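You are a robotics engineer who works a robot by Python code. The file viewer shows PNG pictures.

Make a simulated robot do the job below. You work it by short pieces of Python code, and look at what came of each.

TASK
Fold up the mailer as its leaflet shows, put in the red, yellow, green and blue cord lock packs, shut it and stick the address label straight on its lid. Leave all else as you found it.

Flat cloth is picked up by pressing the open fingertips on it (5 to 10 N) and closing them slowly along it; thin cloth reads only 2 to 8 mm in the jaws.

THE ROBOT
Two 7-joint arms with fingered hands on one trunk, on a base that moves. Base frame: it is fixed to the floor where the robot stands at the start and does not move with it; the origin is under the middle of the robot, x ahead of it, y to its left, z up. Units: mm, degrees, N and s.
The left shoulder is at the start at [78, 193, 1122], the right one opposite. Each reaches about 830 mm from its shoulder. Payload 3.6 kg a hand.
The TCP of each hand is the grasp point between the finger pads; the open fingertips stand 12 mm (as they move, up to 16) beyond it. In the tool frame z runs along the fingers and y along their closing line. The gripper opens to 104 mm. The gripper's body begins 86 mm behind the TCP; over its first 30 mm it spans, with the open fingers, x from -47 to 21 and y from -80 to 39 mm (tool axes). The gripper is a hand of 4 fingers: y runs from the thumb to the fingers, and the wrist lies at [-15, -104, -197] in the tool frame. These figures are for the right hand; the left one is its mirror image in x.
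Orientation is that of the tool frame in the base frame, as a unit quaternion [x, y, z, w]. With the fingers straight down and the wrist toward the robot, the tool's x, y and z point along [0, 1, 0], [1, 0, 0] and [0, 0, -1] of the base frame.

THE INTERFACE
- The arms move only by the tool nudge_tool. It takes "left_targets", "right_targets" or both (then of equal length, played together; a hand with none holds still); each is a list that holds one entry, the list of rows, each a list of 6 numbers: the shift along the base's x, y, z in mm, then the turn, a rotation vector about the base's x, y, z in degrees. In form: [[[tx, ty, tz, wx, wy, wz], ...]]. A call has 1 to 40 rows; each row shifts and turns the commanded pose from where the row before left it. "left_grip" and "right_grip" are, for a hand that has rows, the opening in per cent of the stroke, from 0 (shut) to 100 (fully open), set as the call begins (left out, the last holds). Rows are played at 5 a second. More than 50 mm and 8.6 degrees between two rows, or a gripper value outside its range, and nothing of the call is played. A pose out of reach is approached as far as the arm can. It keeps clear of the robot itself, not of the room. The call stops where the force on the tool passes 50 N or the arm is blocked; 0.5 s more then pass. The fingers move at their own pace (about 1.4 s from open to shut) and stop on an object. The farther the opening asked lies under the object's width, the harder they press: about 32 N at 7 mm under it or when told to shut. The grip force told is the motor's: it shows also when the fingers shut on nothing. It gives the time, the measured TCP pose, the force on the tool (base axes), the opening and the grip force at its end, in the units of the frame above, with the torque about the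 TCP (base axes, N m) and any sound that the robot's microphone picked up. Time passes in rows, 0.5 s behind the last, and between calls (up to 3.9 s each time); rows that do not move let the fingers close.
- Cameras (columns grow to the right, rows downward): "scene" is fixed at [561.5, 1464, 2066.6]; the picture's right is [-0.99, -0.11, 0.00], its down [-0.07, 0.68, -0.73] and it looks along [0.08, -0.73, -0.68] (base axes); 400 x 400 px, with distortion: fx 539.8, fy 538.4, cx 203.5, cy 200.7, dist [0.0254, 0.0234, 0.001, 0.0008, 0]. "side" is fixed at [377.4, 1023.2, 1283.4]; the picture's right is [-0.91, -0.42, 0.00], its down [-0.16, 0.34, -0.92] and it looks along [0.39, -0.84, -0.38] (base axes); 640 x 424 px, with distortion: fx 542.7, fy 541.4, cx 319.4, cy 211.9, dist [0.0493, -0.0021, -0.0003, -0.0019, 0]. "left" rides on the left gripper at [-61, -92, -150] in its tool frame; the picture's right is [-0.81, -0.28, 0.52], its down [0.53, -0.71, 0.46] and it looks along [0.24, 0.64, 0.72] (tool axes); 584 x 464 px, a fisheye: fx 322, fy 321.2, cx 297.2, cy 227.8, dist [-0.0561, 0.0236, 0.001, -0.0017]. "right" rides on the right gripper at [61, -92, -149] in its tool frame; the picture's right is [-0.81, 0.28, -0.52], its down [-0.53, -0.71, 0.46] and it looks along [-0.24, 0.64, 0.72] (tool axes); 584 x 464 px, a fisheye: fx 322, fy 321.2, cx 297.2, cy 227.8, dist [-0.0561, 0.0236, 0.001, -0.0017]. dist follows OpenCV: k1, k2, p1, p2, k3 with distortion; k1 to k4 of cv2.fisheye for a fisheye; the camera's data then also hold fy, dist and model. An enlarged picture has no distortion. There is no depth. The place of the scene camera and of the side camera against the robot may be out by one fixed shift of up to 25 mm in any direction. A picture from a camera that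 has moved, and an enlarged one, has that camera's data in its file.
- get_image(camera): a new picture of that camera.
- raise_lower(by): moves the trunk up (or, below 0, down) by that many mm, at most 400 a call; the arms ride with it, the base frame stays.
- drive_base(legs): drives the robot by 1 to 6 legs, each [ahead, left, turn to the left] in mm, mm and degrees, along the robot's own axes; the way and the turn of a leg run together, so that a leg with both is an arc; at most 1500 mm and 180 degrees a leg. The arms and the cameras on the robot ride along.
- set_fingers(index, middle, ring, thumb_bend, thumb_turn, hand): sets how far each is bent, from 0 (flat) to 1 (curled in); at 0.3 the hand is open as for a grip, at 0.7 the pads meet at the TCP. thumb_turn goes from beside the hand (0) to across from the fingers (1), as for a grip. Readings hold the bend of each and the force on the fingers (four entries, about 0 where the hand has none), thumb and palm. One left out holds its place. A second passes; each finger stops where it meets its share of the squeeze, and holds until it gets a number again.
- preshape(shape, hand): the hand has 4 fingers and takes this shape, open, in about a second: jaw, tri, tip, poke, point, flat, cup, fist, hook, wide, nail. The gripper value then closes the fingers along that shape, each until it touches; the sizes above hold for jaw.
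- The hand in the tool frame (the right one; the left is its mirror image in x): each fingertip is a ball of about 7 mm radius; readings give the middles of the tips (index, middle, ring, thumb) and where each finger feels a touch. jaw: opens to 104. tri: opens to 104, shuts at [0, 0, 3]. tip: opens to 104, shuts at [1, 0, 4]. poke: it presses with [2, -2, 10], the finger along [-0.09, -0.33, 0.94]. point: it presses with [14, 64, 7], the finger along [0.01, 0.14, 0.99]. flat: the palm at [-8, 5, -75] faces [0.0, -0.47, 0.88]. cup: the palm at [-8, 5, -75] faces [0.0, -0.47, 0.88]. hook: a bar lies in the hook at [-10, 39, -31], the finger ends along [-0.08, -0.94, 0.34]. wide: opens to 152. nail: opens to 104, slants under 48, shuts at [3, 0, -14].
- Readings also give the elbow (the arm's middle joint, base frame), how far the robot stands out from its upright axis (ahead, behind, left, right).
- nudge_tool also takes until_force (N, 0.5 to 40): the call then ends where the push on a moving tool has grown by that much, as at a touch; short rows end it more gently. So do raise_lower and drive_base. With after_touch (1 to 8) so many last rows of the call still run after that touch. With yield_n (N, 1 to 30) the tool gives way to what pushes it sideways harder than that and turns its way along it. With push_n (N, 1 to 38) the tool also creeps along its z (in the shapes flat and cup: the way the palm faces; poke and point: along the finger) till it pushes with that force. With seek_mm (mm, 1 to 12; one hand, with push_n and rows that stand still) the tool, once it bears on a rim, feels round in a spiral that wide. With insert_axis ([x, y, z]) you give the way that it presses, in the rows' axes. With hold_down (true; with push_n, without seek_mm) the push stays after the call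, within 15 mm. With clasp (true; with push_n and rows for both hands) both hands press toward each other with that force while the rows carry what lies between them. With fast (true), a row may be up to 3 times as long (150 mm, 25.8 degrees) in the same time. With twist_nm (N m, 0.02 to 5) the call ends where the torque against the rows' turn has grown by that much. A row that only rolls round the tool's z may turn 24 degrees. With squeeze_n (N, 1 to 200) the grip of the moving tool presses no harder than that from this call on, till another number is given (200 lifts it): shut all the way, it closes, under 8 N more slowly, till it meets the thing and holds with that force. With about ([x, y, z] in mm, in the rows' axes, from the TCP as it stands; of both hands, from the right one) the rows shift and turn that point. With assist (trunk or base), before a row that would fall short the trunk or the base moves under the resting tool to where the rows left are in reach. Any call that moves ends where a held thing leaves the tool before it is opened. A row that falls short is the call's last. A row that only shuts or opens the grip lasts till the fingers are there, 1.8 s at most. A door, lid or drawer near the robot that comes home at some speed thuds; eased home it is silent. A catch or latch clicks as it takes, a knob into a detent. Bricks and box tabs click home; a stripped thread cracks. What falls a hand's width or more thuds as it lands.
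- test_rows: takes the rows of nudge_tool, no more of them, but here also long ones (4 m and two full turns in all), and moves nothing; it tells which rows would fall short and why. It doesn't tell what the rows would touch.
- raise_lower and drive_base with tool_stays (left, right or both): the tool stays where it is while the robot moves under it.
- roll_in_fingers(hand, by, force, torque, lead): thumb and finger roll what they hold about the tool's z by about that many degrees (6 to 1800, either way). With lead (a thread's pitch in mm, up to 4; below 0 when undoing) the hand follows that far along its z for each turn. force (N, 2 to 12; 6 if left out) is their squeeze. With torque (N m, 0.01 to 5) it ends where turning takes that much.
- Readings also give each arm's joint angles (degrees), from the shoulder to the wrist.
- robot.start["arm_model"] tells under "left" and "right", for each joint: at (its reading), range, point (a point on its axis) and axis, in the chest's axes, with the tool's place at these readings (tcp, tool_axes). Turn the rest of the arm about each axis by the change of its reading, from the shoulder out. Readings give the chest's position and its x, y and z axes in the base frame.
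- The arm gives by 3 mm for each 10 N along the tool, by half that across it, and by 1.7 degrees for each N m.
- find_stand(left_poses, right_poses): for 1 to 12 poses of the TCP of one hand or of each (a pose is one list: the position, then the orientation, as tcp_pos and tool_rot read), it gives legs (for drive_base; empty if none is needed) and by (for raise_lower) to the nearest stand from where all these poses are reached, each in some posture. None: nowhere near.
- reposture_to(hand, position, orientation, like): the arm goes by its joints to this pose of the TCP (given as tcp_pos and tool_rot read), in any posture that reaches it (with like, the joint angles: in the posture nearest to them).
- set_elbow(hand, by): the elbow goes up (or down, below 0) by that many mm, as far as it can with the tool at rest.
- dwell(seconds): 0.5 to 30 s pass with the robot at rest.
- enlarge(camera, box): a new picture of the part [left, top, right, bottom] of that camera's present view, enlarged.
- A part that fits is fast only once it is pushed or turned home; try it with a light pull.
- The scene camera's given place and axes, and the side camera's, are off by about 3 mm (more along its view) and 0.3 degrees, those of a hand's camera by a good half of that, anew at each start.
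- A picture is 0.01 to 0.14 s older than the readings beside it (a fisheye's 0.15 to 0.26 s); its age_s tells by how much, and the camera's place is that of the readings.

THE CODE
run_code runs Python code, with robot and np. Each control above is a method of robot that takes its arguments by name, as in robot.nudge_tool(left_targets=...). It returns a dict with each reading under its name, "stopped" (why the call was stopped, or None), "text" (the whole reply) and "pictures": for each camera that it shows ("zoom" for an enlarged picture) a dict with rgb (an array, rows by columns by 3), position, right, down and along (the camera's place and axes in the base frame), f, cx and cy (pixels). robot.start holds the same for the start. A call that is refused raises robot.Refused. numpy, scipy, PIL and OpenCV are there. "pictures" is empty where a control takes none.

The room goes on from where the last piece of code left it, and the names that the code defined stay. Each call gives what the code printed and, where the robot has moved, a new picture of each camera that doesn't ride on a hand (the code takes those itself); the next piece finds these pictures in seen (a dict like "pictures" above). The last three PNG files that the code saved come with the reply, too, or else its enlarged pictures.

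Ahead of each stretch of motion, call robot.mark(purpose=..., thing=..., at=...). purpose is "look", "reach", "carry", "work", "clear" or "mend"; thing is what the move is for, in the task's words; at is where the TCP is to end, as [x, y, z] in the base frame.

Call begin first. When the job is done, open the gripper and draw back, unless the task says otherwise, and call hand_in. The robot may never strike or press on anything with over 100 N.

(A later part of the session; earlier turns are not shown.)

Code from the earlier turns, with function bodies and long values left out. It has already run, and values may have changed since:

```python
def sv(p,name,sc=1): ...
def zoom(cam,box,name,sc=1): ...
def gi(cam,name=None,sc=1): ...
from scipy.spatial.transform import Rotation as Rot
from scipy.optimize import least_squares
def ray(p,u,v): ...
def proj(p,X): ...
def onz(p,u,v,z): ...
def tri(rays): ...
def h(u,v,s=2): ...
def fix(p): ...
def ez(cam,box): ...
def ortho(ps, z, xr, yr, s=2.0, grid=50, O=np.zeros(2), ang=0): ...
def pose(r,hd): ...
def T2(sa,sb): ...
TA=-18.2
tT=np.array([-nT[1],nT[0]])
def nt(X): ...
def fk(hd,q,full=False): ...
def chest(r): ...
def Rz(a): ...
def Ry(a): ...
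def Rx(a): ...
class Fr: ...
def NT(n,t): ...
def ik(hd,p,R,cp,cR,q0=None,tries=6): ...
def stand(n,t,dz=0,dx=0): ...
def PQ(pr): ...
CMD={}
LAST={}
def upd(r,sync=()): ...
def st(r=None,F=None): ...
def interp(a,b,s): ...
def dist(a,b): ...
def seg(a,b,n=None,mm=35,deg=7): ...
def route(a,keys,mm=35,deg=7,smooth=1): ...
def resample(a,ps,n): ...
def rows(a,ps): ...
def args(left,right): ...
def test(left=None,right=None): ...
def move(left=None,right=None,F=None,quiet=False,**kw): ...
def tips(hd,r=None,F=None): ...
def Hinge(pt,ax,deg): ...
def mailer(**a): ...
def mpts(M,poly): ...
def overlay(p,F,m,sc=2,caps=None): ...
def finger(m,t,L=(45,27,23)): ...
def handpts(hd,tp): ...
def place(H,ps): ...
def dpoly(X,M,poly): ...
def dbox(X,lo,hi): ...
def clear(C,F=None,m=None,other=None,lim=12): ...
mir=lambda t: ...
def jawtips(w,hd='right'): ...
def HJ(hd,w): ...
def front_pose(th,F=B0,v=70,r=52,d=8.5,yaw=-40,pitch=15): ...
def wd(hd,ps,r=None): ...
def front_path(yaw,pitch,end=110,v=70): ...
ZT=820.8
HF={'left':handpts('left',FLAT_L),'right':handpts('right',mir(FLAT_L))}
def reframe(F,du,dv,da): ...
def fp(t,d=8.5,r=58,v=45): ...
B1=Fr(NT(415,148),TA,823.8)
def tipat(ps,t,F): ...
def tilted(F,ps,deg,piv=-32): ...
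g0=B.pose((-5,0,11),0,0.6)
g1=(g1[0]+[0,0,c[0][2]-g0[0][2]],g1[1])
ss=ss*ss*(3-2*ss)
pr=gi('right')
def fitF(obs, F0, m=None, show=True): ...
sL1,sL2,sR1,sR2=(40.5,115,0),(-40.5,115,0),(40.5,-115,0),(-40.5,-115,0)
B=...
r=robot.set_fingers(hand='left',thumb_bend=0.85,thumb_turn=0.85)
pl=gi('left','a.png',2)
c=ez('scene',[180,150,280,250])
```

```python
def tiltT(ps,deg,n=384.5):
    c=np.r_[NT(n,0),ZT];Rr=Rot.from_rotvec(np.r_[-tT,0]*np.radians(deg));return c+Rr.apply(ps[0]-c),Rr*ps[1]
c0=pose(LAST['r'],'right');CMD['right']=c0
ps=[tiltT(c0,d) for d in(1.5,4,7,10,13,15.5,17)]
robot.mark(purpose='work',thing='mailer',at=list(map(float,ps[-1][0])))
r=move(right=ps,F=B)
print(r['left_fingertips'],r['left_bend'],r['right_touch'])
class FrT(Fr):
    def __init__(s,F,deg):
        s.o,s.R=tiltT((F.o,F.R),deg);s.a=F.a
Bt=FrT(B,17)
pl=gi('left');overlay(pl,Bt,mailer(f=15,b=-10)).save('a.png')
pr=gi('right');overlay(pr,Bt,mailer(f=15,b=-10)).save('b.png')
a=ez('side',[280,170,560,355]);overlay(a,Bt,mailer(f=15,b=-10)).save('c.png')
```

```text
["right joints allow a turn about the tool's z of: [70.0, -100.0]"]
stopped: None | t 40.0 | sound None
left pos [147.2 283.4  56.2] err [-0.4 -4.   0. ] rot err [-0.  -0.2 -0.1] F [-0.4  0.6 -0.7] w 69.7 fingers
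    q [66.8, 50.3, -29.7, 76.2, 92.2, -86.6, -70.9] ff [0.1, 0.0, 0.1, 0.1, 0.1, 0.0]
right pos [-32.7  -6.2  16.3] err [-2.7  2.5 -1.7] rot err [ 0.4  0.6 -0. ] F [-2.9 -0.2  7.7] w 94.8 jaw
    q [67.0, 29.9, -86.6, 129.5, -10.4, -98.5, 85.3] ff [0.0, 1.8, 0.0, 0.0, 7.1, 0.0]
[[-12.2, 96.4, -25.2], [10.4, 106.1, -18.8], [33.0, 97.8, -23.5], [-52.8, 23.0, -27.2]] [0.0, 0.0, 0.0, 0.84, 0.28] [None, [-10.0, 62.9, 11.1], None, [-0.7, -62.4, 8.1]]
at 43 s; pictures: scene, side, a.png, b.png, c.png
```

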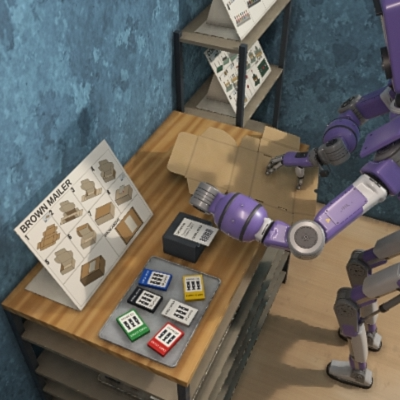

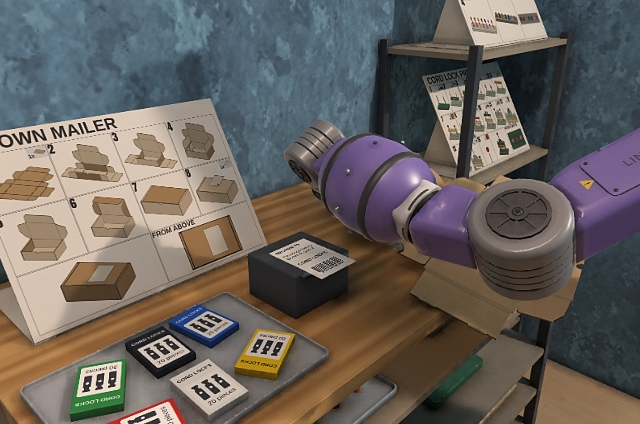

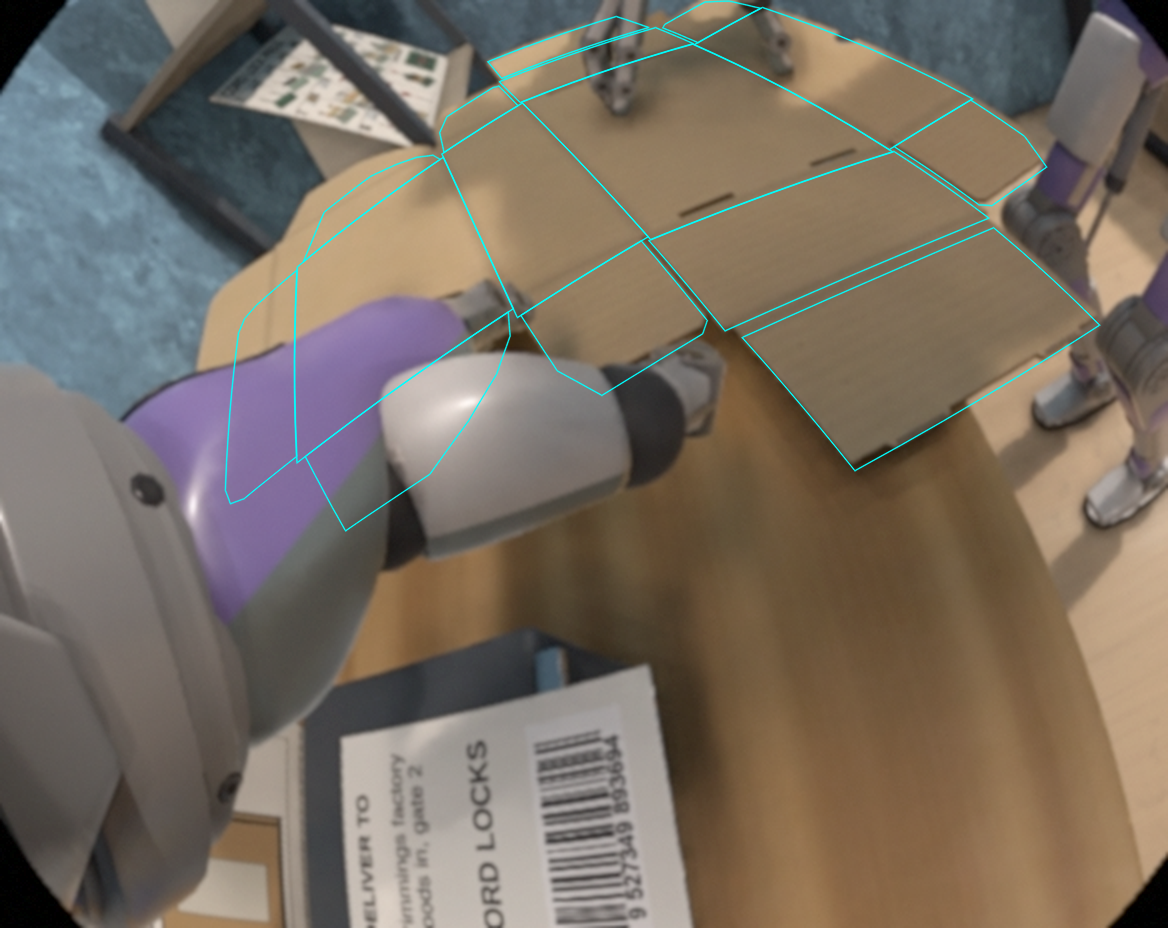

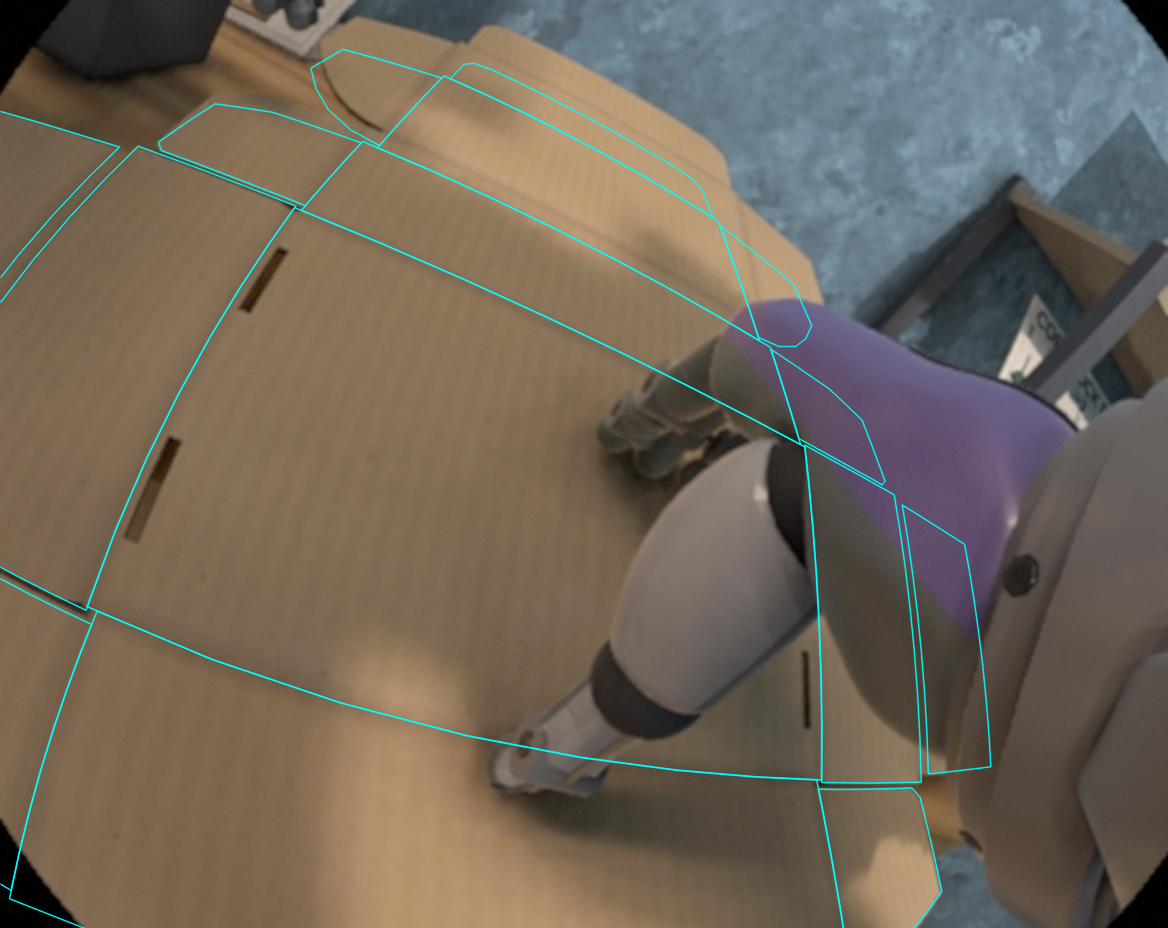

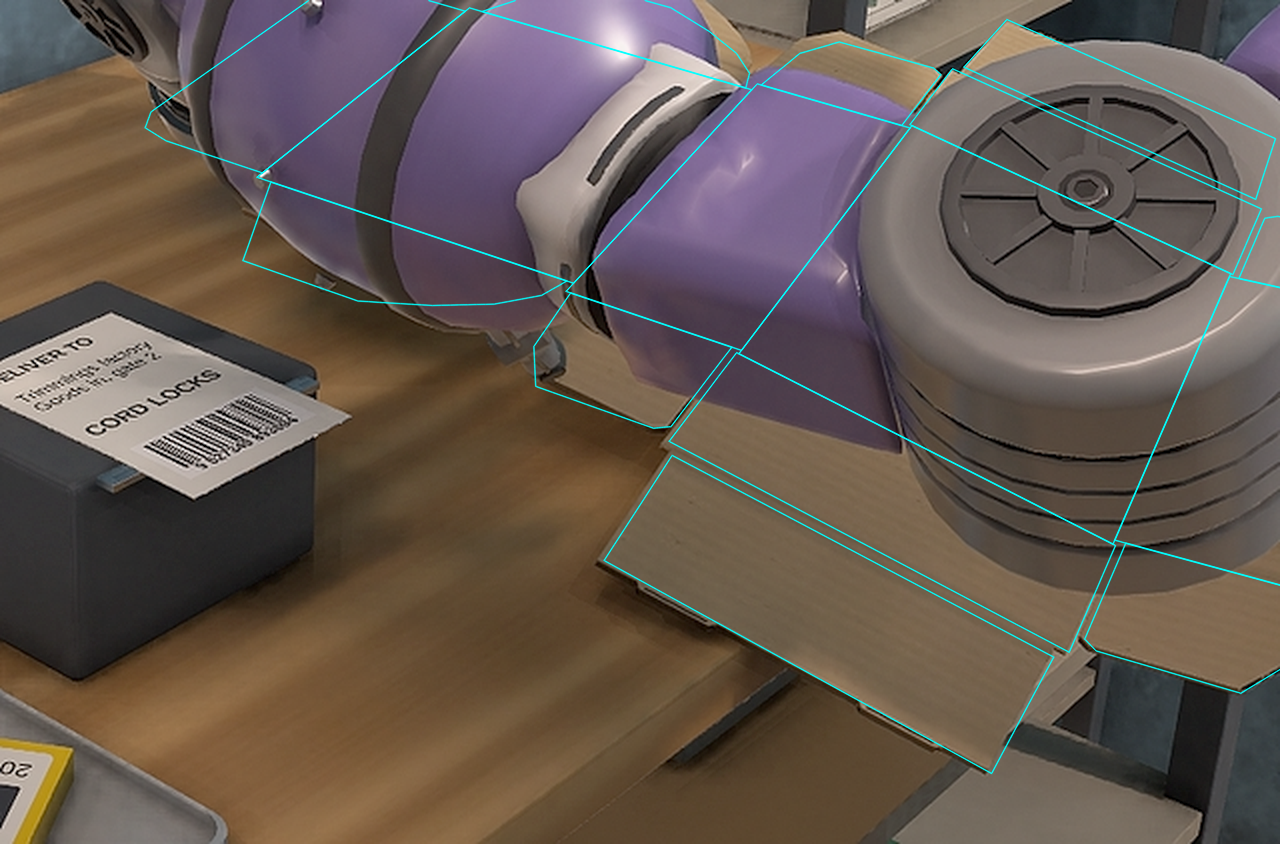

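```python
LT=np.array(LAST['r']['left_fingertips']);HL=handpts('left',LT);CMD['left']=pose(LAST['r'],'left')
print(tips('left',F=B))
o1=B.pose((205,200,55),-80,0,tip=LT[0]);o2=B.pose((214,196,16),-80,0,tip=LT[0]);ins=B.pose((215,150,12),-80,0,tip=LT[0])
pa=route(CMD['left'],[(o1[0],o1[1],18),(o2[0],o2[1],15),(ins[0],ins[1],12)],deg=5)
for p in pa:print(tipat(p,LT[0],B),clear(place(HL,p),Bt,mailer(f=15,b=-3),lim=15))
def bp(al,r=138,v=150,F=None):
    F=F or B;a=np.radians(al)
    return F.pose((77+r*np.cos(a),v,-1.5+r*np.sin(a)),np.interp(al,[15,75],[-80,-93]),0,tip=LT[0])
HR=handpts('right',LAST['r']['right_fingertips'])
for al in(6,15,30,45,60,75,90,97):
    for th in np.arange(al,al+30,.5):
        C=place(HL,bp(al));m=mailer(b=th);d=min((dpoly(B.inv(C[0]),*m[k])-C[1]).min() for k in('dL','lid','ebL','back'))
        if d>0:break
    print(al,th,clear(C,B,m,place(HR,c0),lim=15),clear(place(HR,c0),B,{k:m[k] for k in('lid','back','tuck','dR')}))
print(wd('left',pa+[bp(al) for al in range(10,100,10)]))
test(left=pa+[bp(al) for al in range(10,101,10)])
```

```text
[[129.3 187.9  81.3]
 [151.3 176.9  75. ]
 [174.3 183.8  79.8]
 [ 93.1 263.6  83.2]]
[148.2 190.4  74.8] []
[167.1 193.3  68.2] ['dL:middleD 9']
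[186.  196.5  61.6] ['printer:thumbD 9', 'dL:middleD 2']
[201.  198.8  53.4] ['printer:thumbD 1', 'dL:middleD 10']
[208.  198.7  42. ] ['printer:thumbP -10', 'dL:indexD 15']
[211.  197.3  29. ] ['printer:thumbP -16']
[213.3 193.5  19. ] ['table:middleD 9', 'printer:thumbP -19']
[214.3 184.5  15. ] ['table:middleD 5', 'printer:thumbP -17', 'dL:indexM 14']
[214.5 173.   14. ] ['table:middleD 4', 'printer:thumbP -12', 'dL:indexM 5']
[214.7 161.5  13. ] ['table:middleD 3', 'printer:thumbP -8', 'dL:indexM -3']
[215. 150.  12.] ['table:middleD 2', 'printer:thumbP -2', 'dL:indexP -8']
6 28.0 ['table:middleD 3', 'printer:thumbP -1', 'dL:indexP 1'] ['table:middleD 2']
15 35.5 ['dL:indexP 0'] ['table:middleD 2']
30 47.5 ['dL:indexP 0'] ['table:middleD 2']
45 59.0 ['dL:indexP 1'] ['table:middleD 2']
60 70.0 ['dL:indexP 0'] ['table:middleD 2']
75 81.5 ['dL:indexP 1'] ['table:middleD 2']
90 94.0 ['dL:indexD 1'] ['table:middleD 2']
97 101.0 ['dL:indexD 1'] ['table:middleD 2']
[518, 527, 537, 545, 552, 558, 563, 563, 561, 560, 559, 554, 545, 537, 526, 514, 500, 484, 464, 440]
every row is in reach
left fingertips at the last pose, as now bent (base frame): [[530.0, 165.0, 957.0], [551.0, 152.0, 951.0], [574.0, 158.0, 956.0], [500.0, 244.0, 959.0]]
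at 45 s; pictures: scene, side
```

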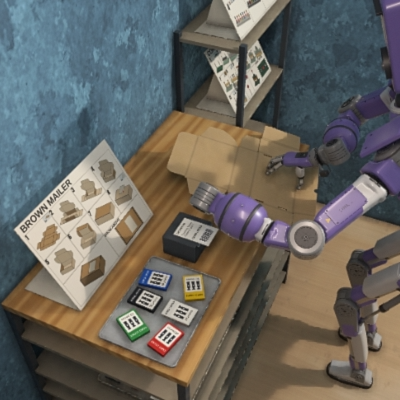

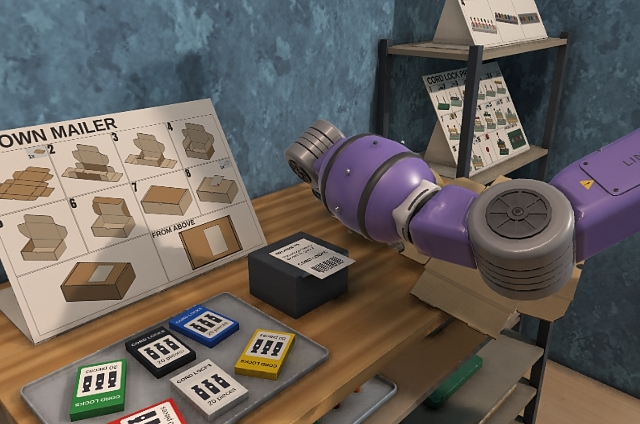

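```python
def clear(C,F=None,m=None,other=None,lim=12):
    X,r_,N=C;out=[]
    obs={'table':dbox(X,[383,-110,300],[965,974,ZT]),'printer':dbox(X,[522,492,ZT],[640,613,900]),'label':dbox(X,[495,510,892],[612,592,901]),'shelf':dbox(X,[668,-700,0],[965,-122,1160])}
    if m:
        Xb=F.inv(X)
        for k,(M,poly) in m.items():obs[k]=dpoly(Xb,M,poly)
    if other is not None: obs['OTHER']=(np.linalg.norm(X[:,None]-other[0][None],axis=-1)-other[1][None]).min(1)
    for k,d in obs.items():
        d=d-r_;i=d.argmin()
        if d[i]<(lim if k!='OTHER' else 40):out.append(f'{k}:{N[i]} {d[i]:.0f}')
    return out
for H_,nm in((HL,'now'),(HF['left'],'flat')):
  for u,v,yaw in((215,152,-80),(205,148,-72),(198,145,-72),(200,146,-65)):
    ins=B.pose((u,v,12),yaw,0,tip=LT[0]);ax=ins[1].apply([0,.72,.69])
    print(nm,u,yaw)
    for s in(75,50,25,0):print('   ',s,clear(place(H_,(ins[0]-ax*s,ins[1])),Bt,mailer(f=15,b=-3),lim=25))
    print('    down',clear(place(H_,ins),B,mailer(f=15,b=25),lim=15))
```

```text
now 215 -80
    75 ['printer:thumbD 7', 'label:thumbP 17', 'dL:middleD 12']
    50 ['printer:thumbP 3', 'label:thumbP 15', 'dL:indexD 3']
    25 ['table:middleD 19', 'printer:thumbP 2', 'label:thumbP 13', 'dL:indexM -6']
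    0 ['table:middleD 2', 'printer:thumbP -0', 'label:flange 11', 'dL:indexP -8']
    down ['table:middleD 2', 'printer:thumbP -0', 'label:flange 11', 'dL:indexP -4']
now 205 -72
    75 ['printer:thumbP 22', 'dL:middleD 10']
    50 ['printer:thumbP 15', 'dL:middleD 4']
    25 ['table:middleD 19', 'printer:thumbP 12', 'label:thumbP 23', 'ebL:thumbD 21', 'dL:indexM -6']
    0 ['table:middleD 2', 'printer:palm 9', 'label:flange 11', 'ebL:thumbD 19', 'dL:indexP -9']
    down ['table:middleD 2', 'printer:palm 9', 'label:flange 11', 'ebL:thumbD 12', 'dL:indexP -9']
now 198 -72
    75 ['dL:middleD 7']
    50 ['printer:thumbP 19', 'dL:middleD 2']
    25 ['table:middleD 19', 'printer:thumbP 15', 'ebL:thumbD 17', 'dL:indexM -7']
    0 ['table:middleD 2', 'printer:palm 11', 'label:flange 12', 'ebL:thumbD 14', 'dL:indexP -7']
    down ['table:middleD 2', 'printer:palm 11', 'label:flange 12', 'ebL:thumbD 6', 'dL:indexP -7']
now 200 -65
    75 ['dL:middleD 10']
    50 ['dL:middleD 4']
    25 ['table:middleD 19', 'printer:palm 19', 'ebL:thumbD 9', 'dL:indexM -6']
    0 ['table:middleD 2', 'printer:flange 12', 'label:flange 14', 'ebL:thumbD 7', 'dL:indexP -7']
    down ['table:middleD 2', 'printer:flange 12', 'label:flange 14', 'ebL:thumbD 0', 'dL:indexM -7']
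flat 215 -80
    75 ['dL:middleD 12']
    50 ['printer:thumbP 17', 'label:thumbP 23', 'dL:indexD 3']
    25 ['table:middleD 19', 'printer:thumbP 8', 'label:thumbP 15', 'dL:indexM -6']
    0 ['table:middleD 2', 'printer:thumbP -0', 'label:flange 11', 'dL:indexP -8']
    down ['table:middleD 2', 'printer:thumbP -0', 'label:flange 11', 'dL:indexP -4']
flat 205 -72
    75 ['dL:middleD 10']
    50 ['printer:thumbP 23', 'dL:middleD 4']
    25 ['table:middleD 19', 'printer:thumbP 14', 'label:thumbP 23', 'ebL:thumbD 22', 'dL:indexM -6']
    0 ['table:middleD 2', 'printer:palm 9', 'label:flange 11', 'ebL:thumbD 18', 'dL:indexP -9']
    down ['table:middleD 2', 'printer:palm 9', 'label:flange 11', 'dL:indexP -9']
flat 198 -72
    75 ['dL:middleD 7']
    50 ['dL:middleD 2']
    25 ['table:middleD 19', 'printer:thumbP 16', 'ebL:thumbD 15', 'dL:indexM -7']
    0 ['table:middleD 2', 'printer:palm 11', 'label:flange 12', 'ebL:thumbD 10', 'dL:indexP -7']
    down ['table:middleD 2', 'printer:palm 11', 'label:flange 12', 'ebL:thumbD 11', 'dL:indexP -7']
flat 200 -65
    75 ['dL:middleD 10']
    50 ['dL:middleD 4']
    25 ['table:middleD 19', 'printer:palm 19', 'ebL:thumbD 11', 'dL:indexM -6']
    0 ['table:middleD 2', 'printer:flange 12', 'label:flange 14', 'ebL:thumbD 8', 'dL:indexP -7']
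    down ['table:middleD 2', 'printer:flange 12', 'label:flange 14', 'ebL:thumbD 9', 'dL:indexM -7']
at 45 s; pictures: none, as the robot has not moved
```

```python
ins=B.pose((203,152,13),-71,0,tip=LT[0]);ax=ins[1].apply([0,.72,.69])
o1=(ins[0]-ax*84,ins[1]);o2=(ins[0]-ax*52+[0,0,-7],ins[1]);o3=(ins[0]-ax*22+[0,0,-7],ins[1])
pa=route(CMD['left'],[(o1[0],o1[1],16),(o2[0],o2[1],14),(o3[0],o3[1],12),(ins[0],ins[1],9)],deg=3)
for p in pa:print(tipat(p,LT[0],B),clear(place(HL,p),Bt,mailer(f=15,b=-3),lim=15))
robot.mark(purpose='reach',thing='mailer back wall',at=list(map(float,ins[0])))
r=move(left=pa,F=B)
print(tips('left',F=B),r.get('left_touch'))
pr=gi('right');overlay(pr,Bt,mailer(f=15,b=-2)).save('a.png')
pl=gi('left');overlay(pl,Bt,mailer(f=15,b=-2)).save('b.png')
```

```text
[136.  189.8  80. ] []
[142.7 191.8  78.7] []
[149.5 194.2  77.5] []
[156.3 196.7  76.2] []
[163.1 199.5  74.9] []
[169.9 202.5  73.6] []
[176.6 205.7  72.3] []
[182.3 206.5  68.9] []
[185.8 201.9  61.3] ['dL:middleD 13']
[188.3 194.7  51.6] ['dL:middleD 9']
[190.8 187.5  42.6] ['printer:thumbP 12', 'dL:middleD 11']
[193.2 180.6  35. ] ['printer:thumbP 9', 'dL:indexD 7']
[195.5 173.8  28.1] ['printer:thumbP 7', 'dL:indexM 2']
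[197.9 166.8  21.9] ['table:middleD 11', 'printer:thumbP 6', 'dL:indexM -0']
[200.4 159.5  17.1] ['table:middleD 7', 'printer:thumbP 7', 'dL:indexM -3']
[203. 152.  13.] ['table:middleD 3', 'printer:palm 8', 'label:flange 12', 'dL:indexM -6']
["left joints allow a turn about the tool's z of: [50.0, -200.0]"]
stopped: None | t 49.6 | sound None
left pos [184.7 248.6 -12.4] err [ 1.7  1.3 -0.2] rot err [-0.2  0.3  0.2] F [-0.7  0.4  0. ] w 69.7 fingers
    q [62.4, 43.4, -30.8, 72.5, 80.4, -68.7, -53.7] ff [0.1, 0.1, 0.1, 0.0, 0.1, 0.0]
right pos [-32.6  -6.7  16.3] err [-2.6  2.  -1.7] rot err [0.4 0.8 0.1] F [-2.1 -0.5  8.8] w 93.8 jaw
    q [67.1, 30.0, -86.5, 129.5, -10.3, -98.5, 85.2] ff [0.0, 1.8, 0.0, 0.1, 7.0, 0.0]
[[205.1 153.6  13. ]
 [229.6 151.9   6.5]
 [248.2 167.2  11. ]
 [143.6 211.3  13.6]] None
at 52 s; pictures: scene, side, a.png, b.png
```

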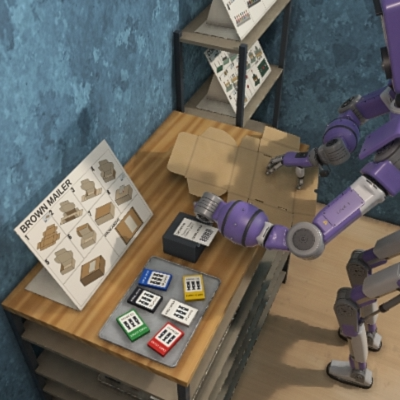

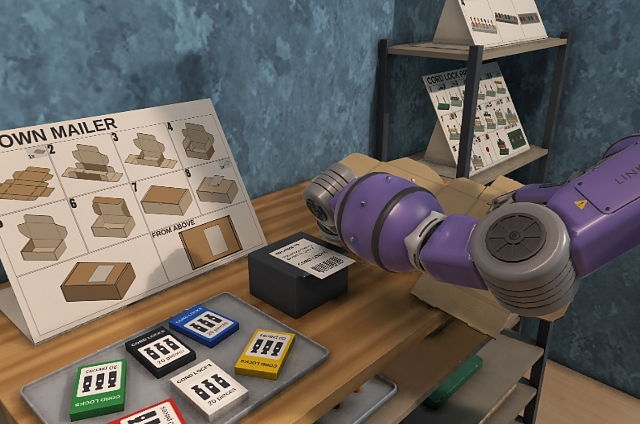

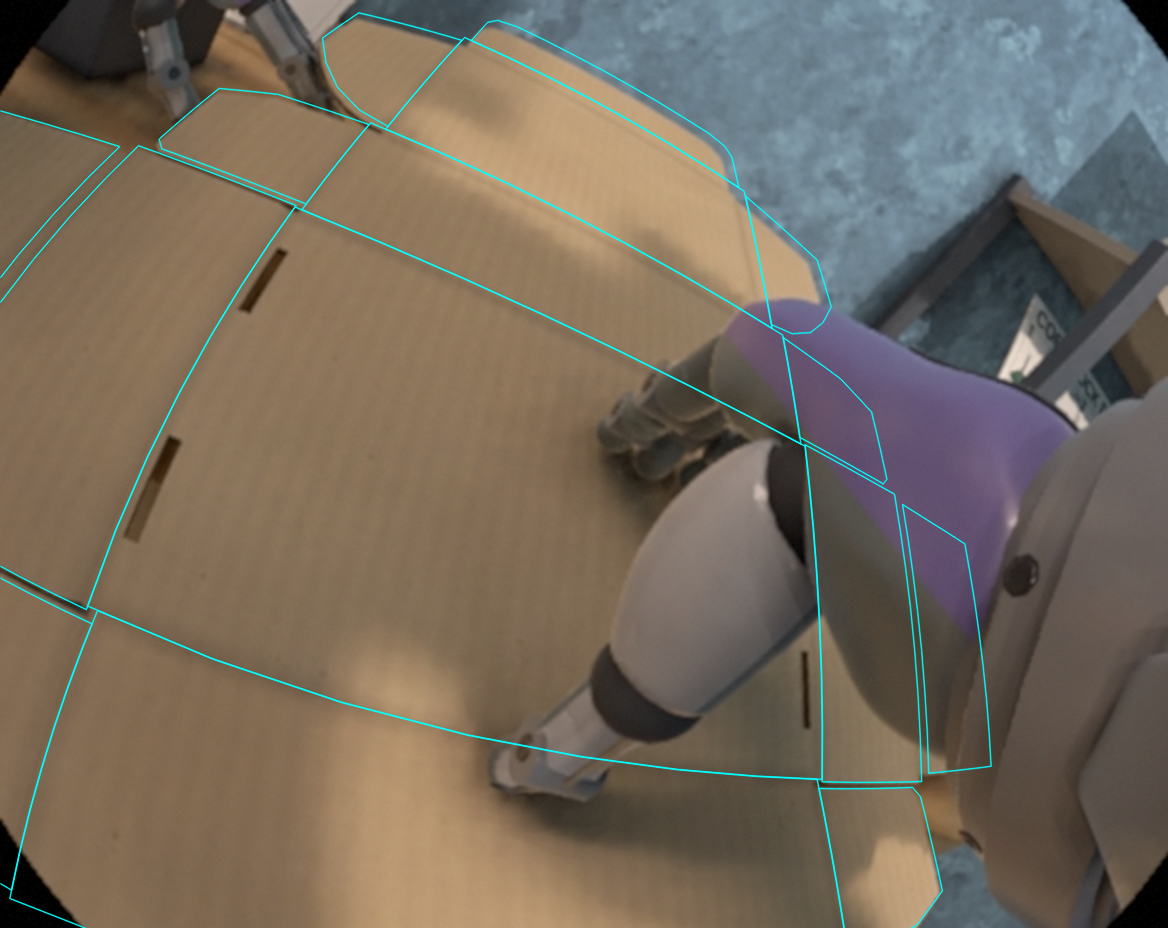

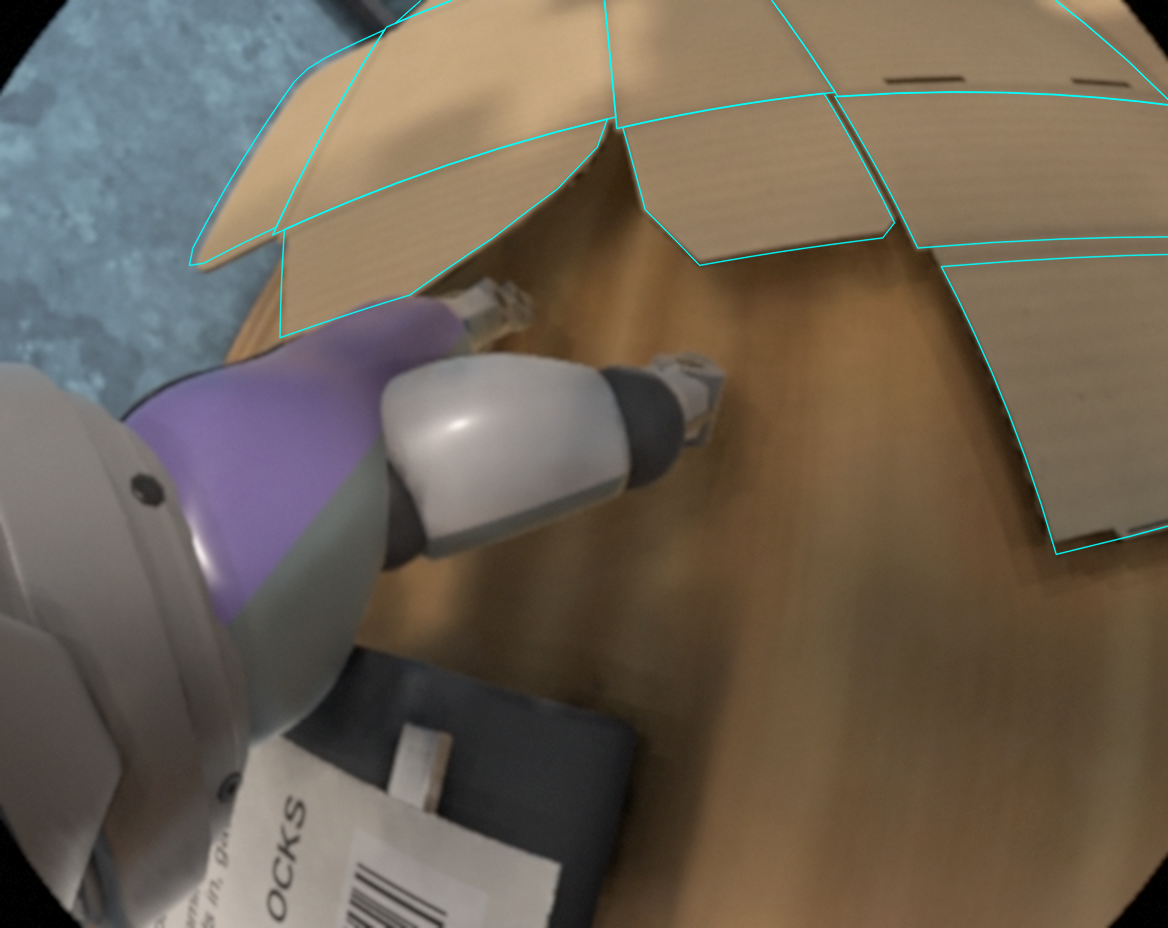

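```python
CMD['right']=tiltT(c0,17)
ps=[tiltT(c0,d) for d in(16,14,11.5,9,6.5,4,2,0,-1)];ps+=[ps[-1]]*3
robot.mark(purpose='work',thing='mailer back wall',at=list(map(float,c0[0])))
r=move(right=ps,push_n=20,hold_down=True,F=B)
print(tips('left',F=B),r.get('left_touch'),tips('right',F=B))
pr=gi('right');overlay(pr,B,mailer(f=15,b=22)).save('a.png')
pl=gi('left');overlay(pl,B,mailer(f=15,b=22)).save('b.png')
```

```text
["right joints allow a turn about the tool's z of: [80.0, -250.0]"]
stopped: None | t 55.0 | sound None
left pos [182.9 248.7 -13.6] err [-0.1  1.6 -1.4] rot err [0.1 0.4 0.2] F [ 0.1  1.6 -1.4] w 69.4 fingers
    q [62.3, 43.4, -30.9, 72.6, 80.2, -68.6, -53.5] ff [1.2, 0.8, 0.1, 0.1, 0.0, 0.0]
right pos [-24.5  -8.5  12. ] err [0. 0. 0.] rot err [0. 0. 0.] F [-4.9 -0.  21.3] w 93.8 jaw
    q [69.3, 28.5, -76.5, 124.3, 11.7, -97.5, 79.7] ff [0.1, 17.7, 0.1, 0.0, 4.0, 0.1]
[[203.9 154.5   9.9]
 [228.5 153.3   3.4]
 [246.4 167.2   9.4]
 [141.1 210.3  12.7]] [[-12.3, 85.3, -45.9], [7.4, 83.8, -50.0], None, None] [[ 33.5 -17.4   9.9]
 [ 27.1 -32.1   7.8]
 [ 27.7 -49.8  12.9]
 [-78.9   6.8  10.6]]
at 57 s; pictures: scene, side, a.png, b.png
```

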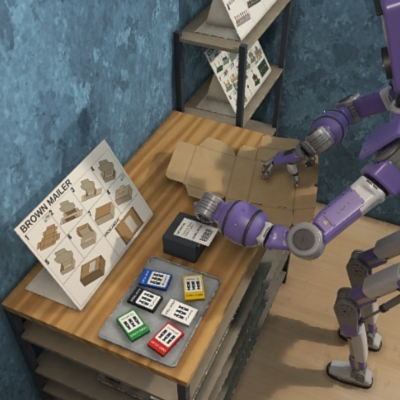

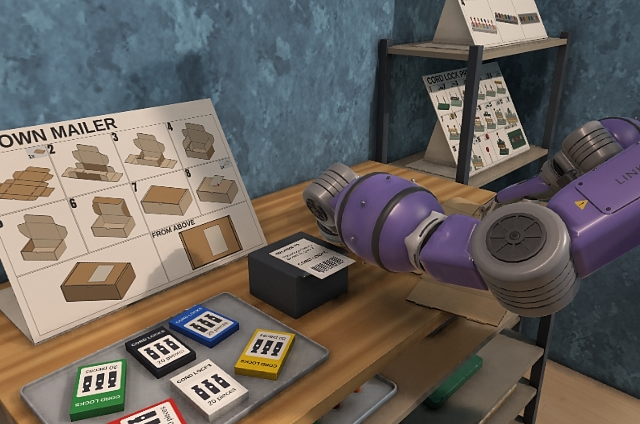

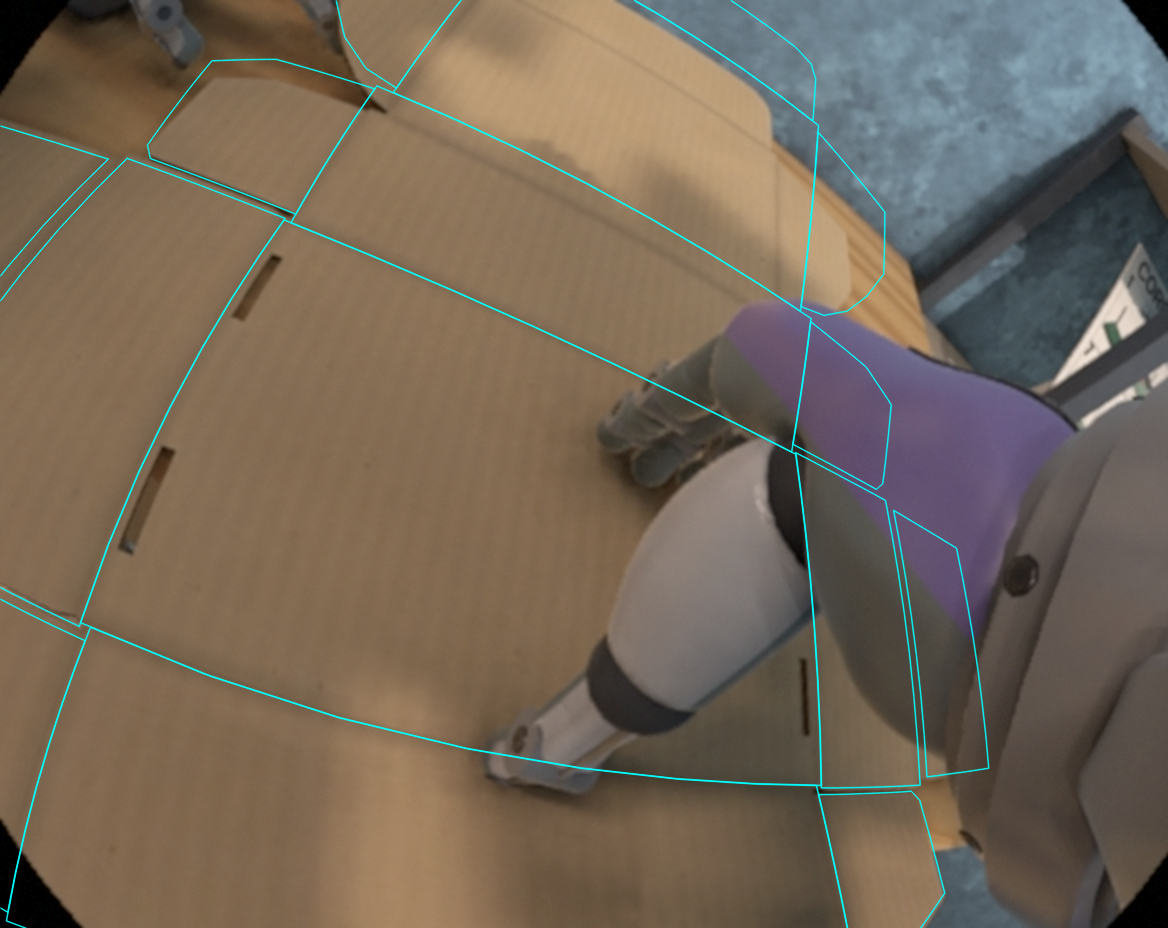

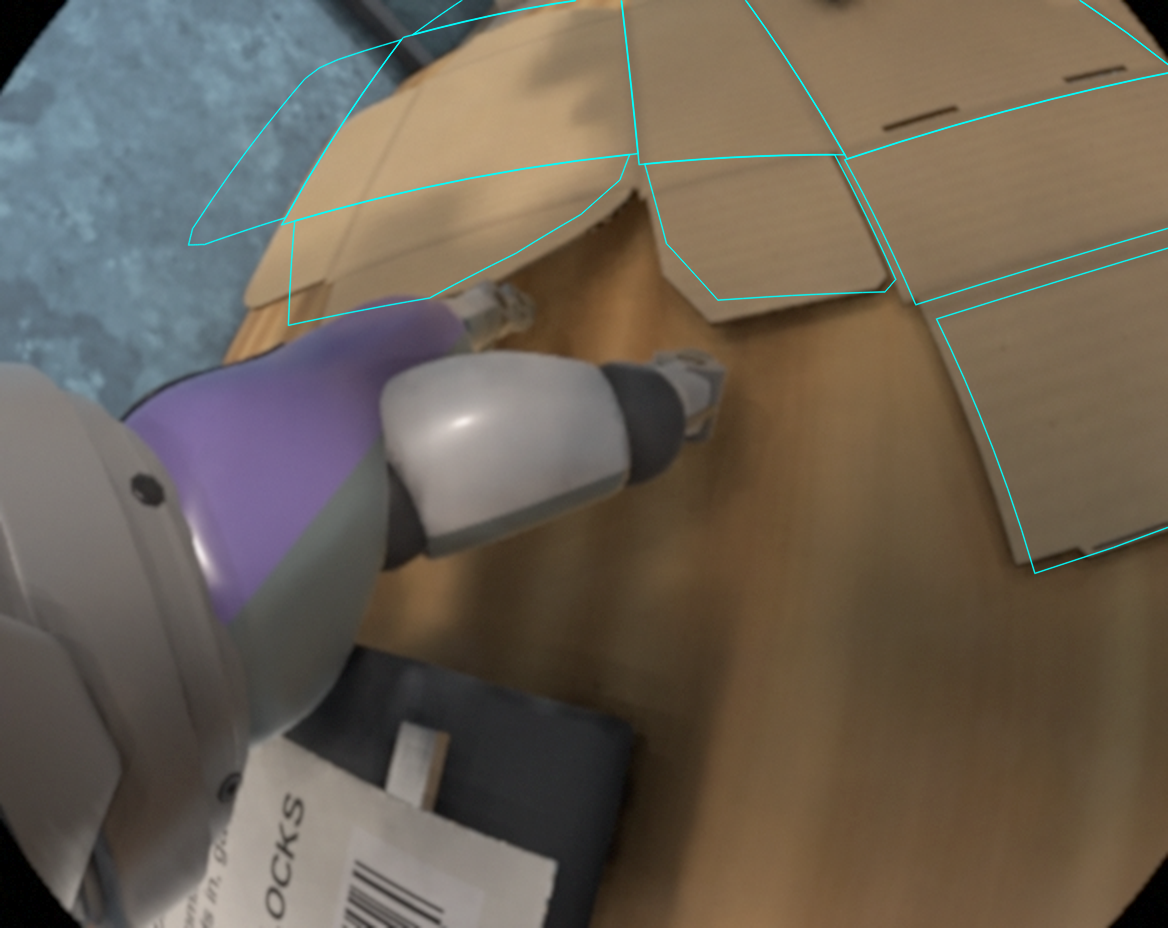

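```python
B=reframe(B,1,0,-0.8)
def bp(al,r=None,v=None,yaw=None,F=None,pitch=0):
    F=F or B;a=np.radians(al)
    r=np.interp(al,[6,20],[128,140]) if r is None else r
    v=np.interp(al,[6,20,50],[152,146,143]) if v is None else v
    yaw=np.interp(al,[6,15,70],[-70,-73,-93]) if yaw is None else yaw
    return F.pose((77+r*np.cos(a),v,-1.5+r*np.sin(a)),yaw,pitch,tip=LT[0])
ps=[bp(al) for al in(8,11,15,20,26,32,38,44,50)]
for p in ps:print(clear(place(HL,p),lim=15),end='')
robot.mark(purpose='work',thing='mailer back wall',at=list(map(float,bp(100)[0])))
r=move(left=ps,F=B)
print(tips('left',F=B),r.get('left_touch'),tips('right',F=B))
pr=gi('right');overlay(pr,B,mailer(f=15,b=52)).save('a.png')
pl=gi('left');overlay(pl,B,mailer(f=15,b=52)).save('b.png')
a=ez('side',[300,80,600,280]);overlay(a,B,mailer(f=15,b=52)).save('c.png')
```

```text
['table:middleD 6', 'printer:palm 12']['table:middleD 13'][][][][][][][]["left joints allow a turn about the tool's z of: [70.0, -130.0]"]
stopped: None | t 60.0 | sound None
left pos [171.8 241.5  80.1] err [-0.1  1.5 -0.4] rot err [0.3 0.2 0.1] F [ 0.6  0.3 -0.2] w 70.2 fingers
    q [73.2, 44.2, -31.1, 74.5, 86.1, -85.9, -59.8] ff [0.0, 0.0, 0.0, 0.2, 0.1, 0.0]
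right pos [-24.2  -7.7   9.2] err [ 1.3  1.  -2.8] rot err [ 0.3  0.4 -0.2] F [ 1.8 -0.7 19.4] w 92.5 jaw
    q [69.3, 28.4, -76.1, 123.7, 12.2, -97.2, 79.6] ff [0.0, 15.0, 0.0, 0.0, 4.6, 0.1]
[[167.9 145.  103.3]
 [190.7 137.1  98.1]
 [212.3 146.4 102.9]
 [121.4 215.  106.3]] None [[ 33.9 -15.9   6.7]
 [ 32.  -32.2   6. ]
 [ 28.5 -48.5   9.6]
 [-78.6   4.9   8. ]]
at 63 s; pictures: scene, side, a.png, b.png, c.png
```

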